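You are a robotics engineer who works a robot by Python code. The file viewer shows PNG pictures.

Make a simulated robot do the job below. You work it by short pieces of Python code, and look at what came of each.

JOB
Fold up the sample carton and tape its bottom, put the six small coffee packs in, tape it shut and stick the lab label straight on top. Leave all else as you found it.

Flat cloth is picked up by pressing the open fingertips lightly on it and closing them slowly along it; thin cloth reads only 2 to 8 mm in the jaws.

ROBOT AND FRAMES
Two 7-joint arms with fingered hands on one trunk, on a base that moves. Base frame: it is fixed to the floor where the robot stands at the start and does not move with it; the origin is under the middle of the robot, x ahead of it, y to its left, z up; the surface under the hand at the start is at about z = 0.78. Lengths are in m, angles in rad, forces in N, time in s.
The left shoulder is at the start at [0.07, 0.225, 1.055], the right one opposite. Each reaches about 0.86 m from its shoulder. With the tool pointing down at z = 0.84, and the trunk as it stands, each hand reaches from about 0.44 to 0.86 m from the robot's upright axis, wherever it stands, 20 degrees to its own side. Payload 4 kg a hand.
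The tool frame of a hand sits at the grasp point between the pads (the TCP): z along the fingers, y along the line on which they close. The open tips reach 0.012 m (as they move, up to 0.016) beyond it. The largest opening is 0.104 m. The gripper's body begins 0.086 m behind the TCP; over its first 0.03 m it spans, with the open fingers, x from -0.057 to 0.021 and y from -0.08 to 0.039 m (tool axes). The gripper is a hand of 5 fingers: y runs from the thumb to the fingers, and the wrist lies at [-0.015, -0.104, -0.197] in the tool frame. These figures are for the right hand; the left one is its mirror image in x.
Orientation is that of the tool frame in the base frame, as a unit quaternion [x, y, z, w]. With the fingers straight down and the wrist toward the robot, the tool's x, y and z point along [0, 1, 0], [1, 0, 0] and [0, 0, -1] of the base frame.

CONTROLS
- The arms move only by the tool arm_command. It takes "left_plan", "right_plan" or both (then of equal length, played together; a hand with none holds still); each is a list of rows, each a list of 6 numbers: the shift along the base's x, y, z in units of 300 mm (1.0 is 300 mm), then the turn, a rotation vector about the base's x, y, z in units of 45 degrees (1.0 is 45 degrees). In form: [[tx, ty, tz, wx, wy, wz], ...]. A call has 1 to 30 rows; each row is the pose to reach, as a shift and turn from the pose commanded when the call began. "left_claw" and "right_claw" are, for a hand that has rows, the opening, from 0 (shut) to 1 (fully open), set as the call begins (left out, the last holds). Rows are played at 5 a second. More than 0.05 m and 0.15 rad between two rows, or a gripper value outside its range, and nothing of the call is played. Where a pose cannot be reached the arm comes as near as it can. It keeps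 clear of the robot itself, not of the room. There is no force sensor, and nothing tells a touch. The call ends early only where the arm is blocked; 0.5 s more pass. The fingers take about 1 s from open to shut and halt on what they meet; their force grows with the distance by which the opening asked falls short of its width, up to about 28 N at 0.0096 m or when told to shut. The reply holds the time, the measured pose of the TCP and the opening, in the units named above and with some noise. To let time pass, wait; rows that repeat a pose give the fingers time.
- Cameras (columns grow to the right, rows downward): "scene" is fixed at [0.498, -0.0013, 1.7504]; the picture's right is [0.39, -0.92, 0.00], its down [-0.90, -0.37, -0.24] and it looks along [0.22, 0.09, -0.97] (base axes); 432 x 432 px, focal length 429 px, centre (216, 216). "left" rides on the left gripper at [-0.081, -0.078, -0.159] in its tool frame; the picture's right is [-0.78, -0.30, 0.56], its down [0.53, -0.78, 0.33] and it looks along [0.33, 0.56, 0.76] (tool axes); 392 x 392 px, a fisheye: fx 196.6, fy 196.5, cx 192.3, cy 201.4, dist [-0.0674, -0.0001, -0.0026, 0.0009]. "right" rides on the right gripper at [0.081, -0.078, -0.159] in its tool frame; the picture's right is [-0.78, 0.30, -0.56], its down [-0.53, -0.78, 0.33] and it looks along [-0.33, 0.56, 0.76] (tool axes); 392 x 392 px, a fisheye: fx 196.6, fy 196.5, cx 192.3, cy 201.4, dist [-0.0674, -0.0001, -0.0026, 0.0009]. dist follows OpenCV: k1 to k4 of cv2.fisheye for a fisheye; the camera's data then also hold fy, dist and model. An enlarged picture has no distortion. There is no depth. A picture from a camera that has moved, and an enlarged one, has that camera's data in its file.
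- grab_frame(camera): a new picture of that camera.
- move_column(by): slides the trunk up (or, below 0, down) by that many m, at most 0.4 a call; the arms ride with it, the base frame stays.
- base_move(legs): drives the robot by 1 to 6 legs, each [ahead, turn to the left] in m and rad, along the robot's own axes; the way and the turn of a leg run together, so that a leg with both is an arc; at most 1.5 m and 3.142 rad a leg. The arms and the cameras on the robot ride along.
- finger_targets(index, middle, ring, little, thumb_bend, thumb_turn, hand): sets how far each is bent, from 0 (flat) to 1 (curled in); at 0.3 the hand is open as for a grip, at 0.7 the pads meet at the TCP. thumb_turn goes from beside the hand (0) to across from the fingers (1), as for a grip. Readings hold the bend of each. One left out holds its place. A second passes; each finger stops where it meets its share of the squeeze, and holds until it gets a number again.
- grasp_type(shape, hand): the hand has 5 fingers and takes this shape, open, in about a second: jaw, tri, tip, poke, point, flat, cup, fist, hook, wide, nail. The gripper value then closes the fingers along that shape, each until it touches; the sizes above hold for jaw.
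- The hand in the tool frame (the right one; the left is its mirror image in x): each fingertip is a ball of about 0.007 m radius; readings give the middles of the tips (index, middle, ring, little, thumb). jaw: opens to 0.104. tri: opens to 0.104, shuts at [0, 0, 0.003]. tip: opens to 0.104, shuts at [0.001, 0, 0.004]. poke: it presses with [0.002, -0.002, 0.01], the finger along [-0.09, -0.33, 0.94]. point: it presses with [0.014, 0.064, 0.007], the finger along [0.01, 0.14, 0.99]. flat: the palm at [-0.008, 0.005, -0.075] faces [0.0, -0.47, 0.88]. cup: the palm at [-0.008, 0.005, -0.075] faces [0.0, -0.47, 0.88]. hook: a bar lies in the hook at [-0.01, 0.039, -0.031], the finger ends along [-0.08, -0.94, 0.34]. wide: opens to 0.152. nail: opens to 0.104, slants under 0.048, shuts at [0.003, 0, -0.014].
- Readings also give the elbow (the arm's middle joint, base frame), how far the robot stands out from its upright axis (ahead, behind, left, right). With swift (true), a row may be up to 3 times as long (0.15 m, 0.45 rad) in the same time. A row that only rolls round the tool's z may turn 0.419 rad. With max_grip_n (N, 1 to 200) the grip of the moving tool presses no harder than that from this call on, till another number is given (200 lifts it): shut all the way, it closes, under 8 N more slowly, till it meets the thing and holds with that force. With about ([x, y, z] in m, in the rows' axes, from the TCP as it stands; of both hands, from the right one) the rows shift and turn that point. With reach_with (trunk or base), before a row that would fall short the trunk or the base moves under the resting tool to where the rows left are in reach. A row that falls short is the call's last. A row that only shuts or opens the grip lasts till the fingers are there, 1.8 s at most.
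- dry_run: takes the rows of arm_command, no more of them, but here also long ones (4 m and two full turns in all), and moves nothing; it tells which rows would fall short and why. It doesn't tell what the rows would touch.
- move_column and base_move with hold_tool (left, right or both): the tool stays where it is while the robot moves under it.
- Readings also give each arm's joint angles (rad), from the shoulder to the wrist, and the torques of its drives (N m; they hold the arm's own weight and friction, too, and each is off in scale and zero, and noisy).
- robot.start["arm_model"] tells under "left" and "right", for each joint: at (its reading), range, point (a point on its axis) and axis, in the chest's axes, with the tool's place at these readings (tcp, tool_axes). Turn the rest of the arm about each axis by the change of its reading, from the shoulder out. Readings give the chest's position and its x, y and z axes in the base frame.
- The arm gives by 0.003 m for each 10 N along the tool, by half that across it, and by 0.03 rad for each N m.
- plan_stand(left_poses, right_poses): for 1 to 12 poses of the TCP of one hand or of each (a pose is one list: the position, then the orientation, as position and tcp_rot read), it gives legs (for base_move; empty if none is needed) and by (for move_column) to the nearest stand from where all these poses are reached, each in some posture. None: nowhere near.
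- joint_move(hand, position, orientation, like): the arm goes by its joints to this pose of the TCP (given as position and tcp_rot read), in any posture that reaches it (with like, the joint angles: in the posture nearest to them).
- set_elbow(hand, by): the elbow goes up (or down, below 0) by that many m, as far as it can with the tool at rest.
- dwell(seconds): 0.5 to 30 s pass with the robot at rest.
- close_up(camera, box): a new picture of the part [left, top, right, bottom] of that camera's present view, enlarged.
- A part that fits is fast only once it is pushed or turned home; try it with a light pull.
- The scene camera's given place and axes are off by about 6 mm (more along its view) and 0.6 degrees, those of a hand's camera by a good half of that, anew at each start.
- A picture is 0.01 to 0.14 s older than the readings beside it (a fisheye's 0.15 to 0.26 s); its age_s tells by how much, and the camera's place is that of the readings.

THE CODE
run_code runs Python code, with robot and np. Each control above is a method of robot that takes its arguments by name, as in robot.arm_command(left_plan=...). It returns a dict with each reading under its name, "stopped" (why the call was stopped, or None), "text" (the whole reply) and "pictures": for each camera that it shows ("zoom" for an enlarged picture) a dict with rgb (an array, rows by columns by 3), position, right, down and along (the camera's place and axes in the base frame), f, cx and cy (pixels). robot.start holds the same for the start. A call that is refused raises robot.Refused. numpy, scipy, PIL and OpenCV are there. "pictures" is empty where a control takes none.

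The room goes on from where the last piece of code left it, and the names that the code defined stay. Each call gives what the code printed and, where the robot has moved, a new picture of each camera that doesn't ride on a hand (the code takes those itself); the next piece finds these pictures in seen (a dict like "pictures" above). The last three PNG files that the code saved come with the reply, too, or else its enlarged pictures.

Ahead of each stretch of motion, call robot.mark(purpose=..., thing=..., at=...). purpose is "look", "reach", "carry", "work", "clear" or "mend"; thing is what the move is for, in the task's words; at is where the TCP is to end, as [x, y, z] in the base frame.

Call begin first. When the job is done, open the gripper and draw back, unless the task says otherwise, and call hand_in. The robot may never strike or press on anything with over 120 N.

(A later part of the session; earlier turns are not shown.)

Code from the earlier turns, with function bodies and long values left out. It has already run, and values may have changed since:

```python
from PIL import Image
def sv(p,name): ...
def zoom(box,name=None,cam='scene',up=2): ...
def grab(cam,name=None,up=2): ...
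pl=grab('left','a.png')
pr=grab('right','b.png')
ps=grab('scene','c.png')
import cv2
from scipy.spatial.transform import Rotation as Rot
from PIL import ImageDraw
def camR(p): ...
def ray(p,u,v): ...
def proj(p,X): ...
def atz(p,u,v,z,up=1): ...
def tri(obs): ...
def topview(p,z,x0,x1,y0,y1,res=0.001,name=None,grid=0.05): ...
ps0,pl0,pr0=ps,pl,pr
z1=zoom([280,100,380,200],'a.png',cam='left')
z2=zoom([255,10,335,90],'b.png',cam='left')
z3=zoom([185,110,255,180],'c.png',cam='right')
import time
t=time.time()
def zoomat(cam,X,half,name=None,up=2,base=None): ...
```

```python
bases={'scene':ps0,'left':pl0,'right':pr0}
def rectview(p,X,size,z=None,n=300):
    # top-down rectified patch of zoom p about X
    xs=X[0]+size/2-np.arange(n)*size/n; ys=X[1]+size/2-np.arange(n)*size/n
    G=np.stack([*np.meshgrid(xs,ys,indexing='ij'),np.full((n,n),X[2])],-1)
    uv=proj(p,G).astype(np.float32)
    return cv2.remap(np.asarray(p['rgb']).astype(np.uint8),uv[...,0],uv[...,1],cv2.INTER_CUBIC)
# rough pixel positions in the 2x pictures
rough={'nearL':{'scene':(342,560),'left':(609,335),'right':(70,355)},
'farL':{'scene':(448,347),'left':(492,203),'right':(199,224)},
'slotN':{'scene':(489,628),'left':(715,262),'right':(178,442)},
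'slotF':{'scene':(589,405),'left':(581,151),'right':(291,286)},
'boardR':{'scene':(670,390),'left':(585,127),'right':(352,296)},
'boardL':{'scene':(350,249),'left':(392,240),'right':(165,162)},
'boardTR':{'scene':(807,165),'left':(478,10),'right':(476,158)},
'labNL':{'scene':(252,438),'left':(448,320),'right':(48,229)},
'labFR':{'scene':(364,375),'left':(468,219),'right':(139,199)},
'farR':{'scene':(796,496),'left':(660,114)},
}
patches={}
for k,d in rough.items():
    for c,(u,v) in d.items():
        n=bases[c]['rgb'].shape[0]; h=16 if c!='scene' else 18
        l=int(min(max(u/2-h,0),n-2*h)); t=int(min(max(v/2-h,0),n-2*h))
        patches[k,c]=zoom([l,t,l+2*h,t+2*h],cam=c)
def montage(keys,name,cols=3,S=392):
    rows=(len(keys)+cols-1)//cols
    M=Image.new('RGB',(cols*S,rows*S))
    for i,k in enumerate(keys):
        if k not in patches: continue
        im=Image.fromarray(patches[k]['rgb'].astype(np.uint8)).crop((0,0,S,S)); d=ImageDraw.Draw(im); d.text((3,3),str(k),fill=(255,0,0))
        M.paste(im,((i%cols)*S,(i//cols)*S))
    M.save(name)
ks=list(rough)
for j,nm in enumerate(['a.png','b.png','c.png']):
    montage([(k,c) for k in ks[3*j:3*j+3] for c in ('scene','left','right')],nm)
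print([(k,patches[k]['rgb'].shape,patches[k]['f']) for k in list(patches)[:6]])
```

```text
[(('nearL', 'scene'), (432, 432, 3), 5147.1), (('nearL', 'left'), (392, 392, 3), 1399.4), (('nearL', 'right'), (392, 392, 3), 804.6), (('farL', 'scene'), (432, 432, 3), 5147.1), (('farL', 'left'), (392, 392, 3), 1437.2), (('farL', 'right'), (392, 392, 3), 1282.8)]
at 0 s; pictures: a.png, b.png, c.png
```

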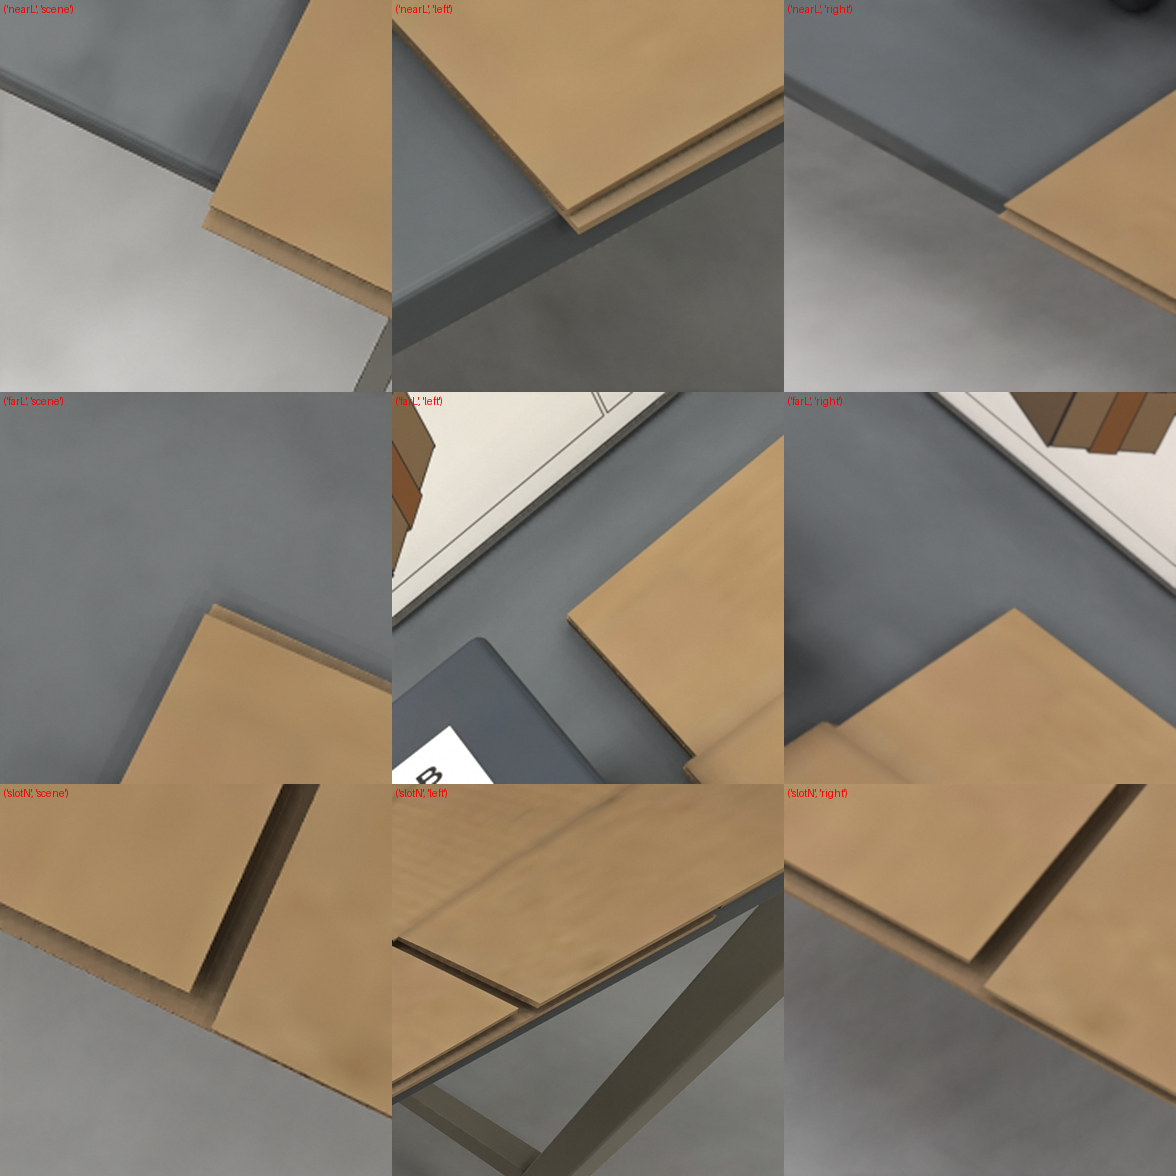

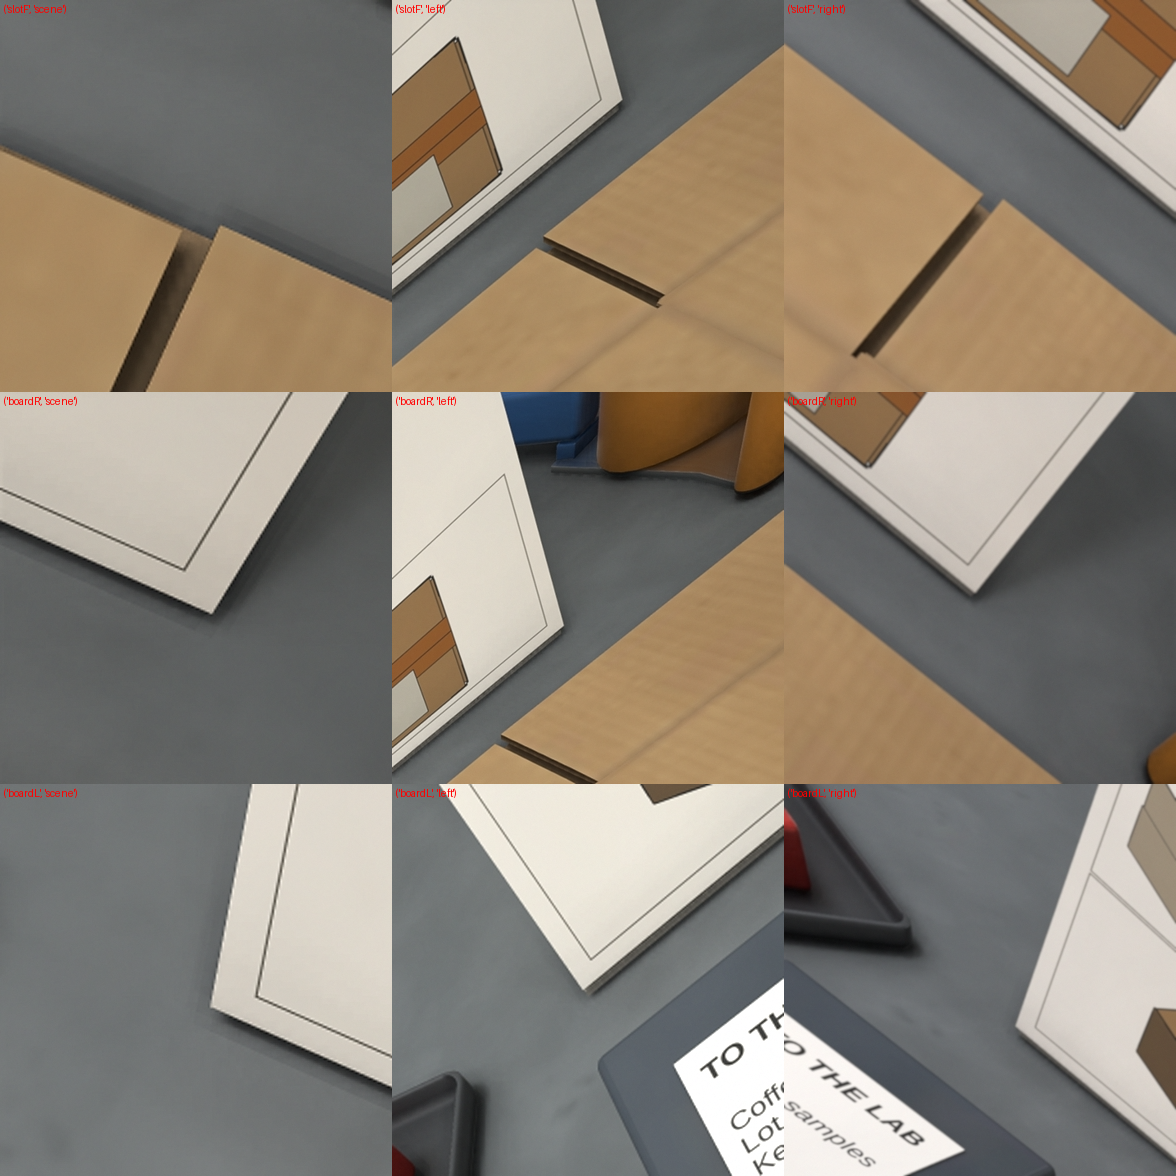

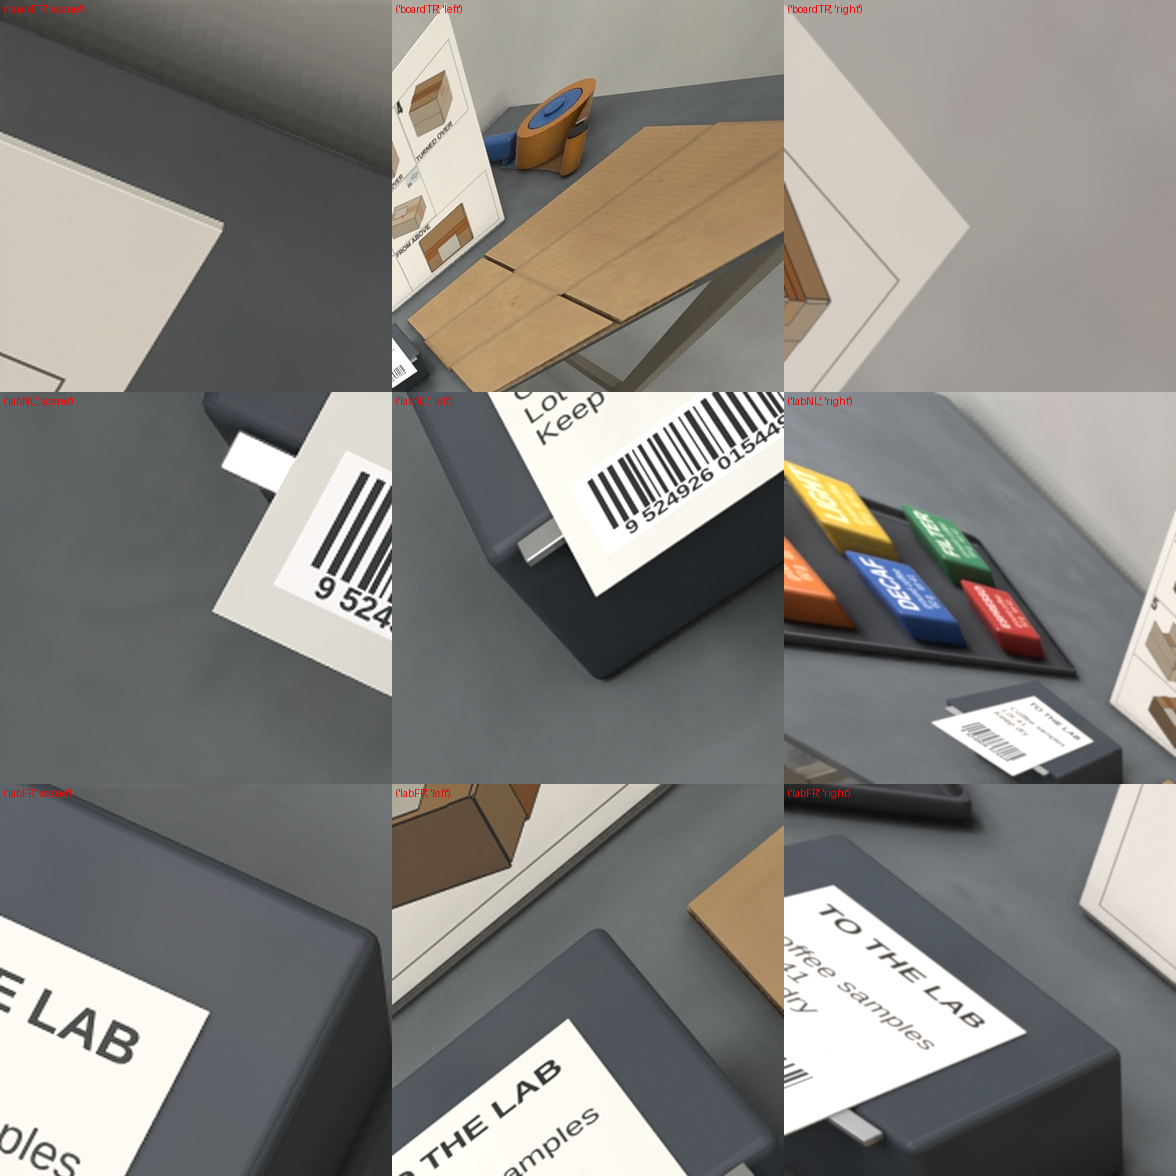

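```python
S0=robot.start
def tips(st,h):
    R=Rot.from_quat(st[h+'_tcp_rot']).as_matrix()
    return np.array(st[h+'_position'])+np.array(st[h+'_fingertips'])@R.T
def overlay(p,pts,rad=0.007,up=2,col=(255,0,0)):
    im=Image.fromarray(p['rgb'].astype(np.uint8)); im=im.resize((im.width*up,im.height*up),Image.LANCZOS); d=ImageDraw.Draw(im)
    for X in pts:
        u,v=(proj(p,X)+.5)*up-.5
        depth=(X-p['position'])@p['along']
        r=rad*p['f']/depth*up
        d.ellipse([u-r,v-r,u+r,v+r],outline=col); d.point((u,v),fill=col)
    return im
fa=zoom([0,222,100,322],cam='scene'); overlay(fa,tips(S0,'left')).save('a.png')
fb=zoom([285,305,385,405],cam='scene'); overlay(fb,tips(S0,'right')).save('b.png')
fc=zoom([110,150,280,320],cam='left'); overlay(fc,tips(S0,'left')).save('c.png')
```

```text
at 0 s; pictures: a.png, b.png, c.png
```

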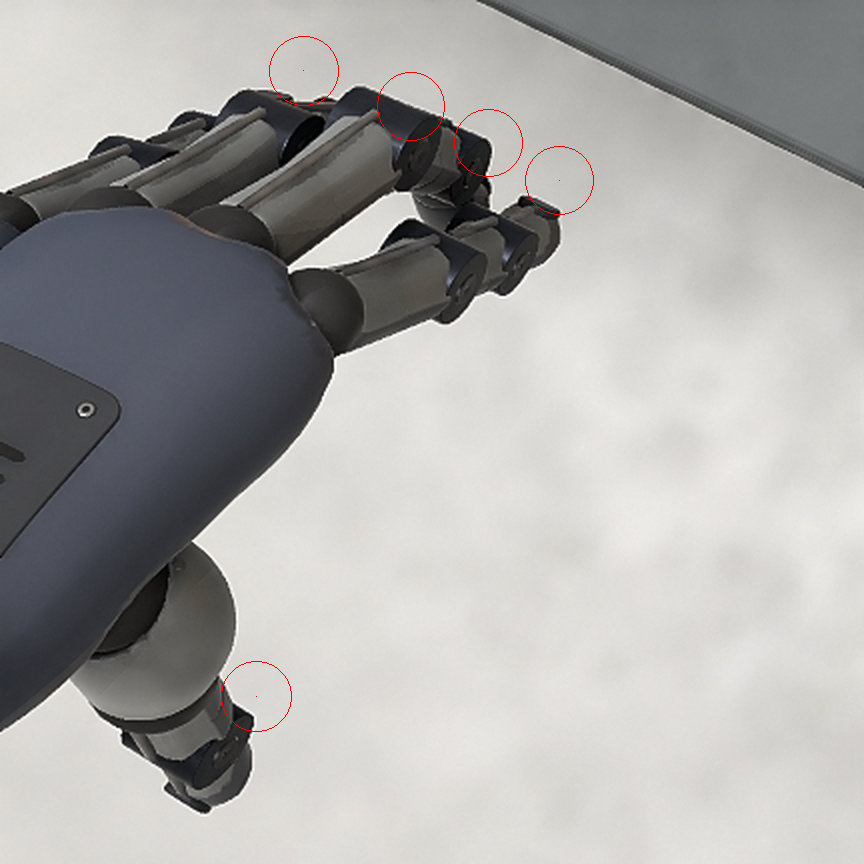

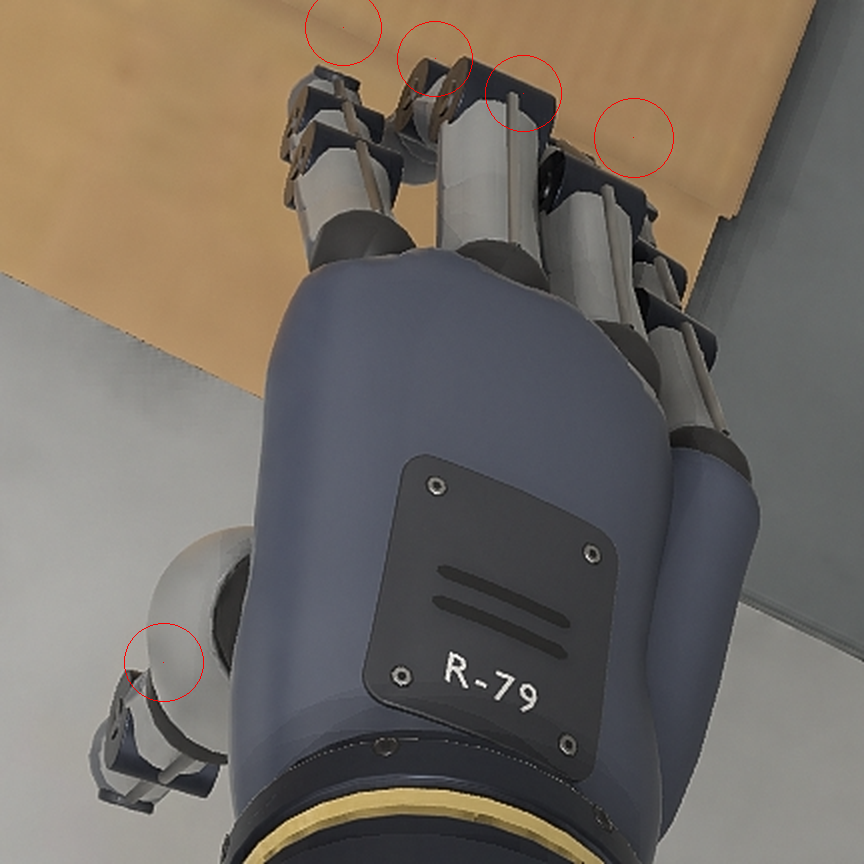

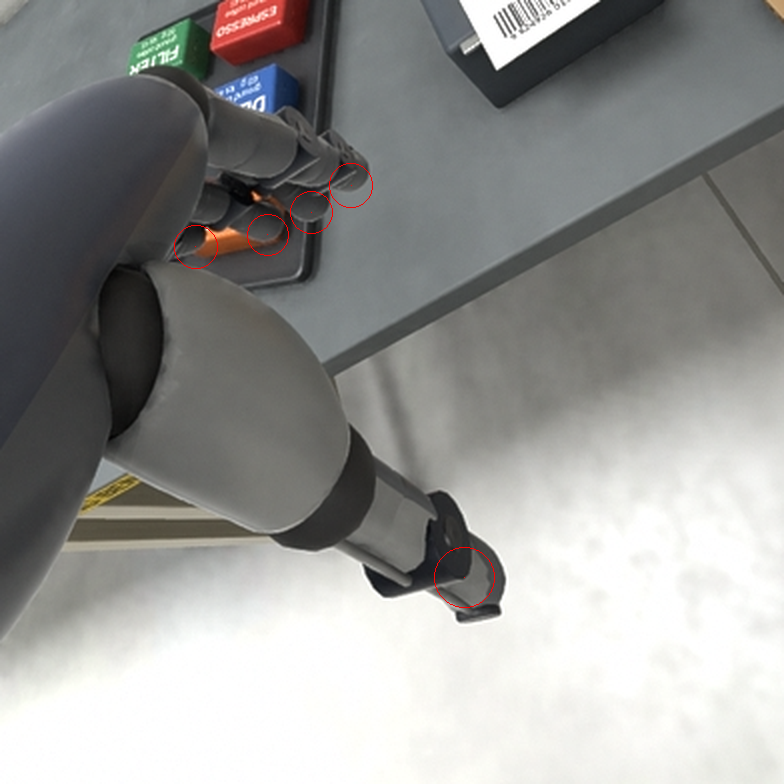

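```python
from scipy.optimize import least_squares
OBS=[] # (pointname, cam, picdict(no rgb), u, v, sigma_m)
def meta(p): return {k:v for k,v in p.items() if k!='rgb'}
def addm(name,k,c,U,V):
    OBS.append((name,c,meta(patches[k,c]),U%392,V%392,0.0007))
for name,k,pts in [('nearL','nearL',[(210,205),(567,210),(1004,204)]),('nearLb','nearL',[(202,227),(579,229),(998,215)]),
 ('farL','farL',[(205,614),(567,613),(1014,607)]),('slotN1','slotN',[(190,993),(518,1009),(970,962)]),('slotN2','slotN',[(213,1025),(540,1003),(984,986)]),
 ('slotF1','slotF',[(182,231),(536,248),(983,194)]),('slotF2','slotF',[(219,225),(544,236),(1003,199)]),
 ('boardR','boardR',[(185,570),(547,626),(968,565)]),('boardL','boardL',[(256,996),(591,960),(1035,1029)]),
 ('boardTR','boardTR',[(221,231),(445,6),(970,228)]),('labNL','labNL',[(212,612),(595,597),(931,722)]),('labFR','labFR',[(210,1012),(568,1019),(1027,1032)])]:
    for c,(U,V) in zip(('scene','left','right'),pts):
        addm(name,k,c,U,V)
OBS=[o if not(o[0]=='boardTR' and o[1]=='left') else (*o[:5],0.004) for o in OBS]
FIX=[] # (X, cam, pic, u,v,sigma)
TL,TR=tips(S0,'left'),tips(S0,'right')
h=lambda u:(u+.5)/2-.5
FIX+=[(TL[0],'scene',meta(fa),h(528),h(236),0.002),(TL[4],'scene',meta(fa),h(216),h(770),0.002),(TR[0],'scene',meta(fb),h(322),h(110),0.002),(TR[4],'scene',meta(fb),h(130),h(760),0.002)]
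FIX+=[(TL[0],'left',meta(fc),h(348),h(174),0.002),(TL[1],'left',meta(fc),h(313),h(206),0.002),(TL[2],'left',meta(fc),h(265),h(226),0.002),(TL[4],'left',meta(fc),h(471),h(576),0.002)]
CAL={'scene':np.zeros(6),'left':np.zeros(6),'right':np.zeros(6)}
def corr(p,c):
    q=dict(p); R=camR(p)
    q['position']=np.array(p['position'])+R.T@c[:3]
    R2=Rot.from_rotvec(c[3:]).as_matrix()@R
    q['right'],q['down'],q['along']=R2
    return q
def bundle(verbose=True):
    names=sorted({o[0] for o in OBS}); idx={n:i for i,n in enumerate(names)}
    X0=[tri([(corr(o[2],CAL[o[1]]),o[3],o[4],1) for o in OBS if o[0]==n])[0] for n in names]
    cams=['scene','left','right']
    def res(x):
        C={c:x[6*i:6*i+6] for i,c in enumerate(cams)}; X=x[18:].reshape(-1,3); r=[]
        for n,c,p,u,v,s in OBS:
            o,d=ray(corr(p,C[c]),u,v); w=X[idx[n]]-o; r+=list((w-d*(w@d))/s)
        for P,c,p,u,v,s in FIX:
            o,d=ray(corr(p,C[c]),u,v); w=P-o; r+=list((w-d*(w@d))/s)
        r+=list(C['scene']/np.array([.005,.005,.009,.008,.008,.008]))
        for c in cams[1:]: r+=list(C[c]/np.array([.0025,.0025,.004,.005,.005,.005]))
        return np.array(r)
    s=least_squares(res,np.concatenate([CAL[c] for c in cams]+X0),loss='soft_l1',f_scale=2)
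    for i,c in enumerate(cams): CAL[c]=s.x[6*i:6*i+6].copy()
    X=s.x[18:].reshape(-1,3); r=res(s.x)
    if verbose:
        print(CAL)
        for n in names: print(n,X[idx[n]],[round(float(np.linalg.norm(r[3*i:3*i+3])*o[5]*1000),1) for i,o in enumerate(OBS) if o[0]==n])
        k=3*len(OBS); print([round(float(np.linalg.norm(r[k+3*i:k+3*i+3])*o[5]*1000),1) for i,o in enumerate(FIX)])
    return dict(zip(names,X))
PT=bundle()
```

```text
{'scene': array([ 0.003 , -0.0052,  0.0034, -0.0118, -0.0021,  0.0076]), 'left': array([-0.0007,  0.0021,  0.0033,  0.0008, -0.0027, -0.0003]), 'right': array([-0.0005,  0.0004, -0.0021, -0.0005,  0.0021, -0.0018])}
boardL [0.9105 0.2665 0.7928] [0.1, 0.4, 0.5]
boardR [ 0.8942 -0.1362  0.7911] [0.2, 0.1, 0.2]
boardTR [ 1.0407 -0.1523  1.0453] [0.2, 2.0, 0.2]
farL [0.836  0.117  0.7893] [0.2, 0.0, 0.1]
labFR [0.7459 0.1788 0.8578] [0.1, 0.1, 0.1]
labNL [0.6348 0.2595 0.8583] [0.1, 0.1, 0.0]
nearL [0.5608 0.128  0.7894] [0.1, 0.1, 0.2]
nearLb [0.5568 0.1281 0.7856] [0.1, 0.3, 0.4]
slotF1 [ 0.8291 -0.0569  0.7941] [0.2, 0.2, 0.0]
slotF2 [ 0.8329 -0.0633  0.7941] [0.1, 0.2, 0.1]
slotN1 [ 0.5537 -0.046   0.7939] [0.1, 0.1, 0.2]
slotN2 [ 0.5498 -0.052   0.7947] [0.2, 0.1, 0.2]
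[1.0, 1.8, 0.6, 1.2, 1.6, 0.8, 0.8, 0.9]
at 0 s; pictures: none, as the robot has not moved
```

```python
def save(p,name,up=2):
    im=Image.fromarray(np.asarray(p['rgb']).astype(np.uint8)); im.resize((im.width*up,im.height*up),Image.LANCZOS).save(name)
def zoom(box,name=None,cam='scene',up=2):
    p=robot.close_up(camera=cam,box=[int(b) for b in box])['pictures']['zoom']
    p=corr(p,CAL[cam]); p['cam']=cam
    if name: save(p,name,up)
    return p
def grab(cam,name=None,up=2):
    p=robot.grab_frame(camera=cam)['pictures'][cam]
    p=corr(p,CAL[cam]); p['cam']=cam
    if name: save(p,name,up)
    return p
SC=corr(ps0,CAL['scene'])
def zoomat(cam,X,half,name=None,up=2,base=None):
    p=base if base is not None else (SC if cam=='scene' else grab(cam))
    u,v=proj(p,X); n=p['rgb'].shape[0]
    l=int(round(min(max(u-half,0),n-2*half))); tp=int(round(min(max(v-half,0),n-2*half)))
    return zoom([l,tp,l+2*half,tp+2*half],name,cam=cam,up=up)
g1=zoomat('scene',[1.0,-0.28,0.82],72)
topview(g1,0.838,0.82,1.2,-0.42,-0.16,0.0004,'a.png',grid=0.02)
g2=zoomat('scene',[0.7,-0.09,0.79],125)
topview(g2,0.792,0.5,0.92,-0.42,0.2,0.0006,'b.png',grid=0.05)
g3=zoomat('right',[0.9,-0.27,0.82],17,'c.png')
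```

```text
at 0 s; pictures: a.png, b.png, c.png
```

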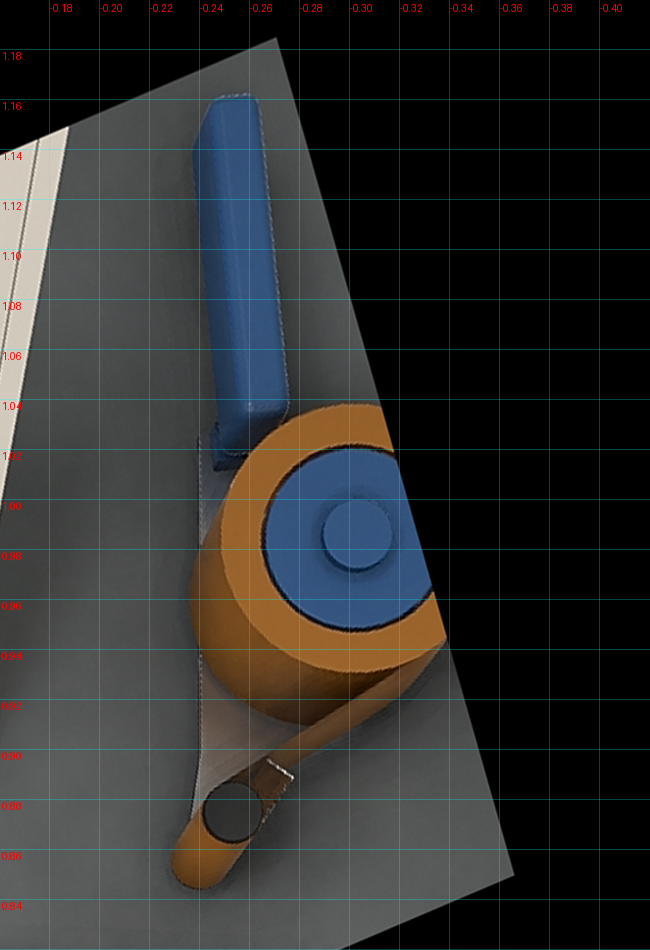

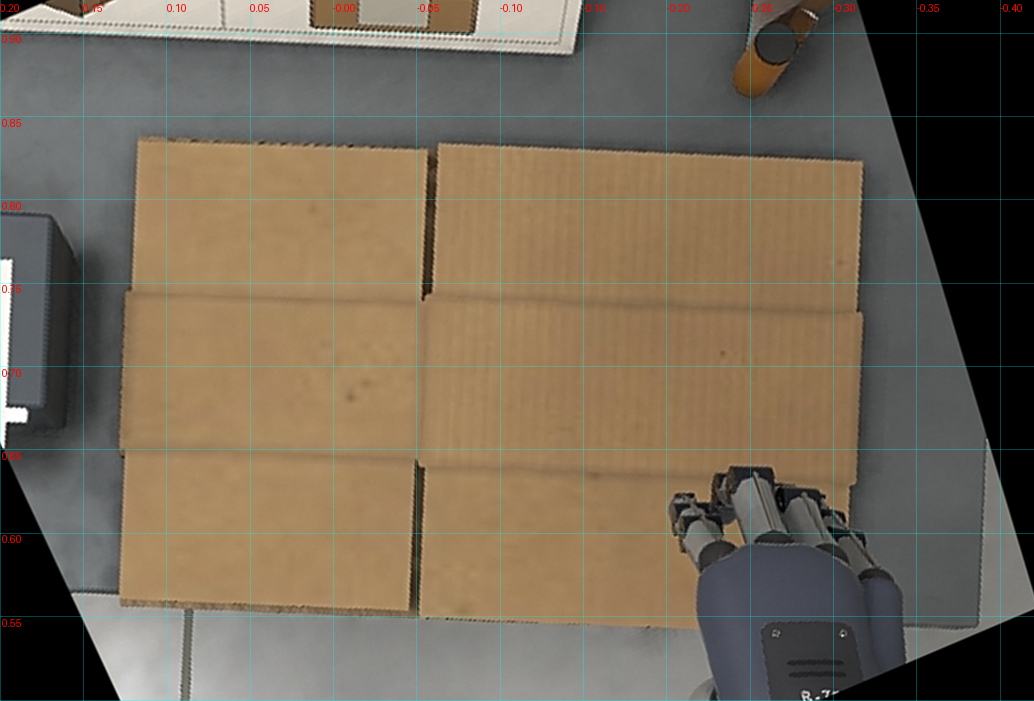

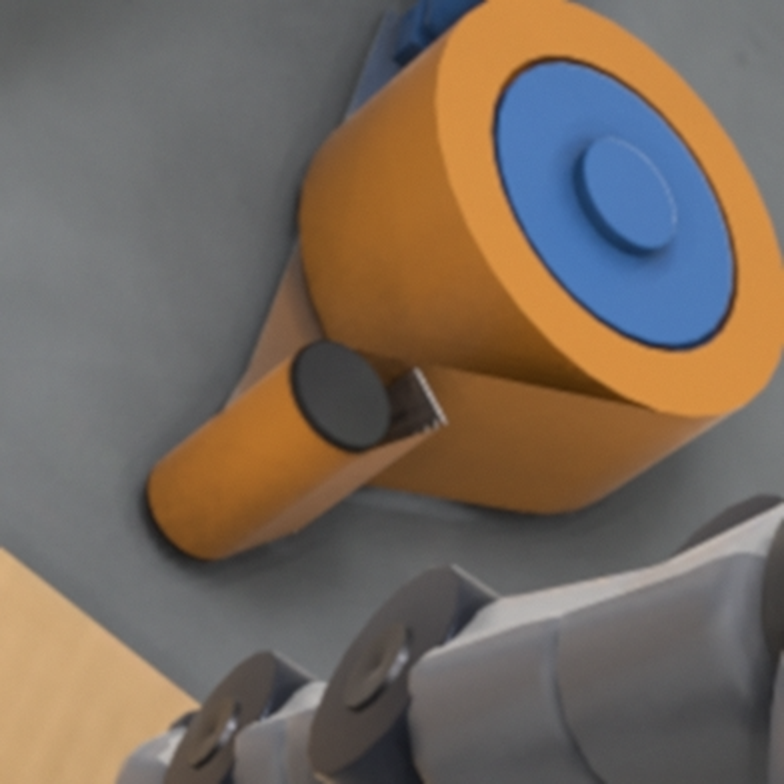

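```python
PR=corr(pr0,CAL['right']);PL=corr(pl0,CAL['left'])
a=topview(PR,0.0,-0.6,1.6,-1.8,0.8,0.003,'a.png',grid=0.2)
b=topview(PL,0.0,-0.6,1.6,-1.0,1.6,0.003,'b.png',grid=0.2)
zoom([190,270,340,392],'c.png',cam='right')
```

```text
at 0 s; pictures: a.png, b.png, c.png
```

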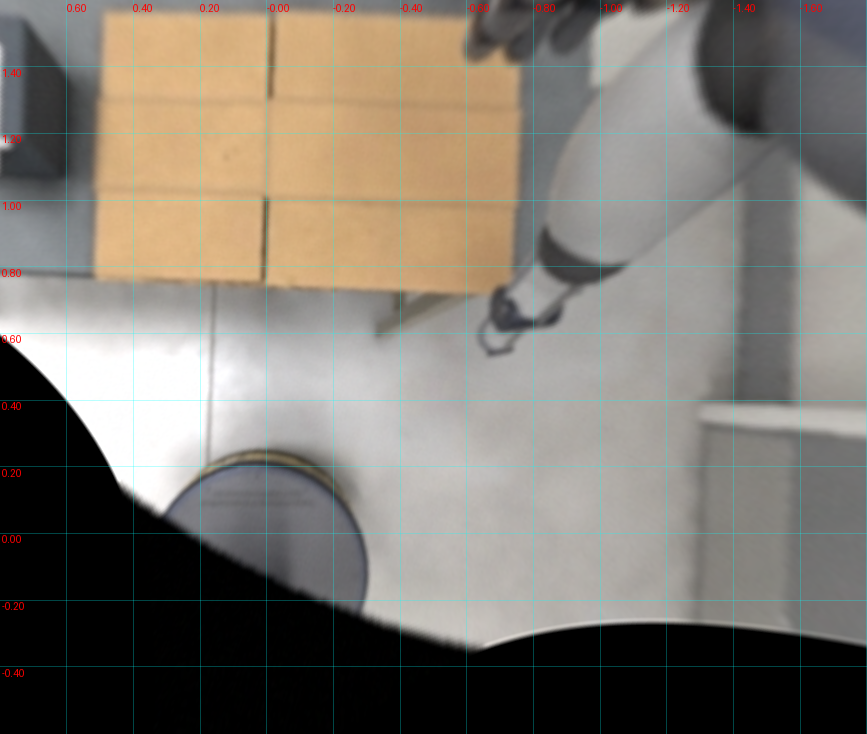

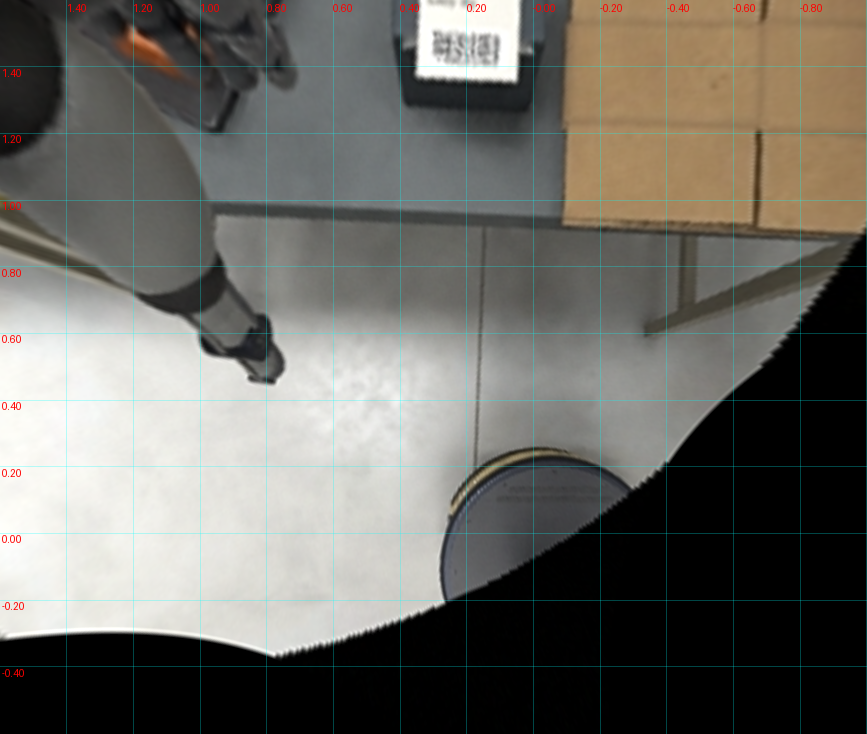

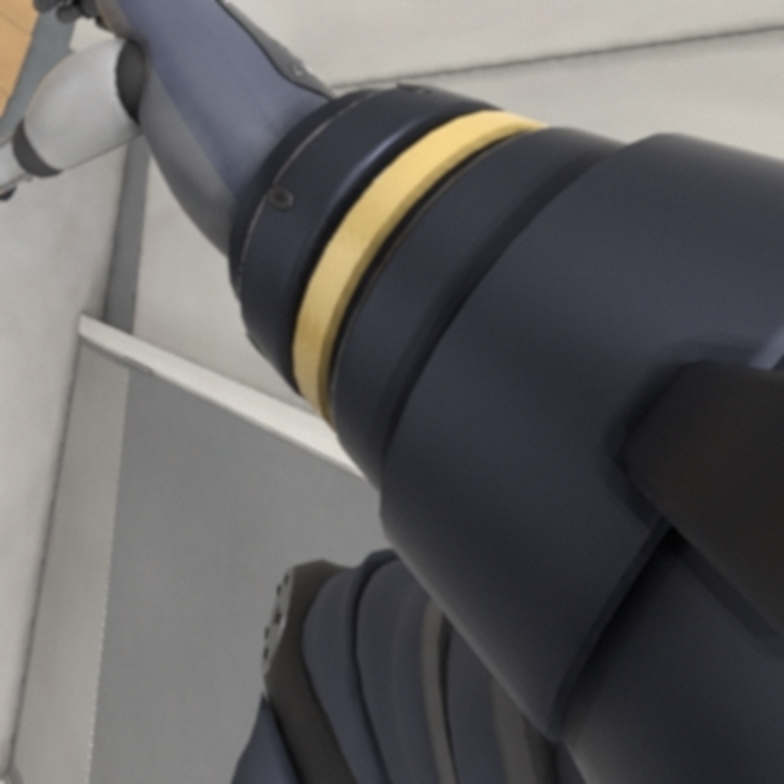

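```python
from scipy.spatial.transform import Slerp
from scipy.interpolate import CubicSpline, PchipInterpolator
ST=dict(robot.start)
def upd(r):
    for k,v in r.items():
        if k not in('pictures',): ST[k]=v
    return r
def meas(h): return np.array(ST[h+'_position'],float),Rot.from_quat(ST[h+'_tcp_rot'])
CMD={h:meas(h) for h in('left','right')}
def frame(z,y):
    z=np.array(z,float);z/=np.linalg.norm(z);y=np.array(y,float);y-=z*(y@z);y/=np.linalg.norm(y)
    return Rot.from_matrix(np.array([np.cross(y,z),y,z]).T)
def rx(a): return Rot.from_euler('x',a,degrees=True)
def ry(a): return Rot.from_euler('y',a,degrees=True)
def rz(a): return Rot.from_euler('z',a,degrees=True)
DOWN=frame([0,0,-1],[1,0,0]); FWD=frame([1,0,0],[0,0,1])
A=lambda *a:np.array(a,float)
def dense(h,wps,n=200,smooth=True,start=None):
    P=[(start or CMD[h])]+[(np.array(p,float),r) for p,r in wps]
    d=[max(np.linalg.norm(P[i+1][0]-P[i][0])/0.045,(P[i+1][1]*P[i][1].inv()).magnitude()/0.135,1e-3) for i in range(len(P)-1)]
    s=np.concatenate([[0],np.cumsum(d)]); s/=s[-1]
    pos=np.array([p for p,_ in P])
    f=PchipInterpolator(s,pos) if (smooth and len(P)>2) else (lambda t:np.array([np.interp(t,s,pos[:,k]) for k in range(3)]).T)
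    sl=Slerp(s,Rot.concatenate([r for _,r in P]))
    return lambda t:(f(np.array([t]))[0],sl(min(max(t,0),1)))
def sample(fs,v=0.042,w=0.13,ease=True,nmin=1):
    # fs: {hand: f(t)}, returns {hand:[poses]} at a common pace
    T=np.linspace(0,1,241); c=np.zeros(240)
    for h,f in fs.items():
        Q=[f(t) for t in T]
        c=np.maximum(c,[max(np.linalg.norm(Q[i+1][0]-Q[i][0])/v,(Q[i+1][1]*Q[i][1].inv()).magnitude()/w) for i in range(240)])
    s=np.concatenate([[0],np.cumsum(c+1e-9)]); tot=s[-1]
    n=max(int(np.ceil(tot+(1.5 if ease and tot>2 else 0))),nmin)
    wts=np.ones(n)
    if ease and n>3: wts[0]=.6; wts[-1]=.35; wts[-2]=.75
    u=np.cumsum(wts)/wts.sum()*tot
    ts=np.interp(u,s,T)
    return {h:[f(t) for t in ts] for h,f in fs.items()}
def torows(poses,c):
    return [[*map(float,(p-c[0])/0.3),*map(float,(r*c[1].inv()).as_rotvec()/(np.pi/4))] for p,r in poses]
def show(r=None,hs=('left','right')):
    for h in hs:
        p,R=meas(h); e=p-CMD[h][0]; a=(R*CMD[h][1].inv()).as_rotvec()
        print(h,p,'err mm',np.round(e*1000,1),'deg',np.round(np.degrees(a),1),'grip',ST[h+'_grip_width'],'q',ST[h+'_joint angles'],'elb',ST[h+'_elbow'])
    print('t',ST['time'],'chest',ST['chest position'],'base',ST['robot x, y, heading'],'stopped',ST.get('stopped'))
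def play(P,lc=None,rc=None,quiet=False,**kw):
    n=len(next(iter(P.values()))); k=int(np.ceil(n/30)); b=[int(round(i*n/k)) for i in range(k+1)]
    for i in range(k):
        a={h+'_plan':torows(P[h][b[i]:b[i+1]],CMD[h]) for h in P}
        if i==0:
            if lc is not None: a['left_claw']=float(lc)
            if rc is not None: a['right_claw']=float(rc)
        r=upd(robot.arm_command(**a,**kw))
        for h in P: CMD[h]=P[h][b[i+1]-1]
        if r['stopped']:
            print('STOPPED',r['stopped']); print(r['text'][:600])
            for h in P: CMD[h]=meas(h)
            break
    if not quiet: show(hs=tuple(P))
    return r
def plan(L=None,R=None,v=0.042,w=0.13,smooth=True,ease=True,nmin=1):
    fs={}
    if L is not None: fs['left']=L if callable(L) else dense('left',L,smooth=smooth)
    if R is not None: fs['right']=R if callable(R) else dense('right',R,smooth=smooth)
    return sample(fs,v,w,ease,nmin)
def dry(P):
    n=len(next(iter(P.values()))); idx=sorted(set(np.round(np.linspace(0,n-1,min(n,30))).astype(int)))
    r=robot.dry_run(**{h+'_plan':torows([P[h][i] for i in idx],CMD[h]) for h in P}); print(n,'rows:',r['text'][:900]); return r
def move(L=None,R=None,lc=None,rc=None,v=0.042,w=0.13,smooth=True,ease=True,nmin=1,quiet=False,**kw):
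    return play(plan(L,R,v,w,smooth,ease,nmin),lc,rc,quiet,**kw)
# arm model
AM=robot.start['arm_model']
def fk(h,q,full=False):
    m=AM[h]; R=np.eye(3); t=np.zeros(3); pts=[];axs=[]
    for i in range(7):
        a=np.array(m['axis'][i]); p=np.array(m['point'][i])
        pts.append(R@p+t); axs.append(R@a)
        Ri=Rot.from_rotvec(a/np.linalg.norm(a)*(q[i]-m['at'][i])).as_matrix()
        t=R@(p-Ri@p)+t; R=R@Ri
    pos=R@np.array(m['tcp'])+t; Rt=R@np.array(m['tool_axes']).T
    return (pos,Rt,np.array(pts),np.array(axs)) if full else (pos,Rt)
def ik(h,pos,R,chest,yaw,q0,it=60,pull=0.05):
    Rc=rz(np.degrees(yaw)).as_matrix(); p=Rc.T@(np.array(pos)-chest); Rm=Rc.T@R.as_matrix()
    rg=np.array(AM[h]['range']); q=np.array(q0,float); mid=rg.mean(1); hw=(rg[:,1]-rg[:,0])/2
    for _ in range(it):
        x,Rt,pts,axs=fk(h,q,True)
        e=np.concatenate([p-x,0.3*Rot.from_matrix(Rm@Rt.T).as_rotvec()])
        J=np.vstack([np.cross(axs,x-pts).T,0.3*axs.T])
        Jp=J.T@np.linalg.inv(J@J.T+1e-4*np.eye(6))
        g=-((q-mid)/hw)**5*pull*4
        dq=Jp@e+(np.eye(7)-Jp@J)@g
        dq*=min(1,0.3/max(np.abs(dq).max(),1e-9)); q=np.clip(q+dq,rg[:,0]+.02,rg[:,1]-.02)
    x,Rt,pts,axs=fk(h,q,True); err=np.linalg.norm(p-x)+0.3*Rot.from_matrix(Rm@Rt.T).magnitude()
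    return q,err,Rc@pts[3]+chest,np.min(np.minimum(q-rg[:,0],rg[:,1]-q))
print(fk('right',ST['right_joint angles'])[0]+ST['chest position'])
P=plan(L=[(A(0.50,0.14,0.92),rz(-15)*ry(35)*FWD),(A(0.555,0.04,0.83),rz(-15)*ry(15)*FWD)],R=[(A(0.49,-0.22,0.92),ry(35)*FWD),(A(0.525,-0.26,0.80),ry(10)*FWD)])
r=dry(P); print(r.keys())
for h in P:
    q=ST[h+'_joint angles']
    for p,R in P[h]: q,e,el,m=ik(h,p,R,np.array(ST['chest position']),0,q,it=10)
    print(h,q,e,el,m)
```

```text
[ 0.5271 -0.1604  1.051 ]
13 rows: left hand would fall short: row 5, 6, 7, 8, 9, 10, 11, 12, 13 (row 5: joint 4 at its end (1 is at the shoulder); short by 0.022 m and 0.105 rad; another posture of the arm reaches the last pose; with reach_with the robot looks for a place from which the rows are in reach)
right hand would fall short: row 6, 7, 8, 9, 10, 11, 12, 13 (row 6: joint 4 at its end (1 is at the shoulder); short by 0.025 m and 0.14 rad; another posture of the arm reaches the last pose; with reach_with the robot looks for a place from which the rows are in reach)
left fingertips at the last pose, as now bent (base frame): [[0.57, 0.028, 0.885], [0.576, 0.045, 0.886], [0.577, 0.062, 0.888], [0.562, 0.081, 0.89], [0.542, 0.042, 0.772]]
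right fingertips at the last pose, as now bent (base frame): [[0.538, -0.254, 0.857], [0.539, -0.271, 0.858], [0.535, -0.288, 0.859], [0.516, -0.303, 0.86], [0.517, -0.26, 0.742]]
dict_keys(['stopped', 'text', 'left hand would fall short', 'right hand would fall short', 'left fingertips at the last pose, as now bent (base frame)', 'right fingertips at the last pose, as now bent (base frame)', 'pictures'])
left [ 0.3194  0.5007 -0.9823  1.895  -1.505  -0.7889  1.8679] 2.8053104214198086e-05 [0.1748 0.3682 0.7752] 0.6182978120332929
right [ 1.7917 -0.2167 -2.5456  2.3687 -2.8423  1.9871  0.3331] 0.5973705630338528 [ 0.3865 -0.1438  1.1082] 0.020000000000000018
at 0 s; pictures: scene
```

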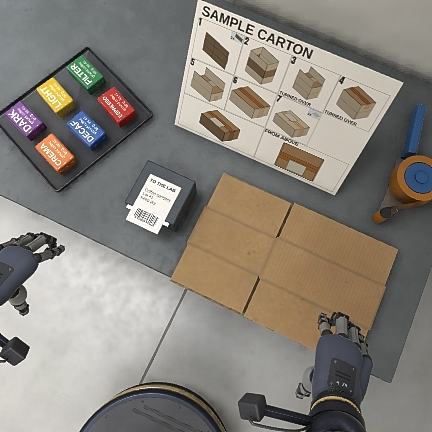

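```python
for h in('left','right'):
    x,R,pts,axs=fk(h,np.zeros(7),True); print(h,x);print(R);print(pts);print(axs)
```

```text
left [ 0.0347  0.21   -0.8604]
[[-0.0001  0.7988 -0.6015]
 [ 1.      0.0001  0.0001]
 [ 0.0001 -0.6015 -0.7988]]
[[ 0.0698  0.1549  0.0001]
 [ 0.0698  0.2249  0.0001]
 [ 0.0698  0.2249 -0.0989]
 [ 0.0898  0.2249 -0.33  ]
 [ 0.0699  0.2249 -0.4292]
 [ 0.0699  0.2249 -0.64  ]
 [ 0.07    0.225  -0.6949]]
[[ 0.     -1.     -0.0001]
 [ 1.     -0.      0.0002]
 [-0.0002 -0.0001  1.    ]
 [ 0.     -1.     -0.0001]
 [-0.0002 -0.0001  1.    ]
 [ 0.0001 -1.0001 -0.0001]
 [-0.0003 -0.0001  1.    ]]
right [ 0.0345 -0.2101 -0.8604]
[[ 0.0001  0.7987 -0.6018]
 [ 1.     -0.0001  0.    ]
 [-0.     -0.6018 -0.7987]]
[[ 0.0698 -0.1551  0.0001]
 [ 0.0698 -0.2251  0.0001]
 [ 0.0698 -0.2251 -0.0989]
 [ 0.0898 -0.225  -0.3299]
 [ 0.0698 -0.2251 -0.4292]
 [ 0.0698 -0.225  -0.64  ]
 [ 0.0698 -0.225  -0.6949]]
[[ 0.     -1.     -0.0001]
 [-1.      0.     -0.0002]
 [ 0.0002  0.0001 -1.    ]
 [-0.     -1.      0.    ]
 [ 0.0002 -0.     -1.    ]
 [-0.0001 -1.      0.    ]
 [ 0.0001 -0.     -1.    ]]
at 0 s; pictures: none, as the robot has not moved
```

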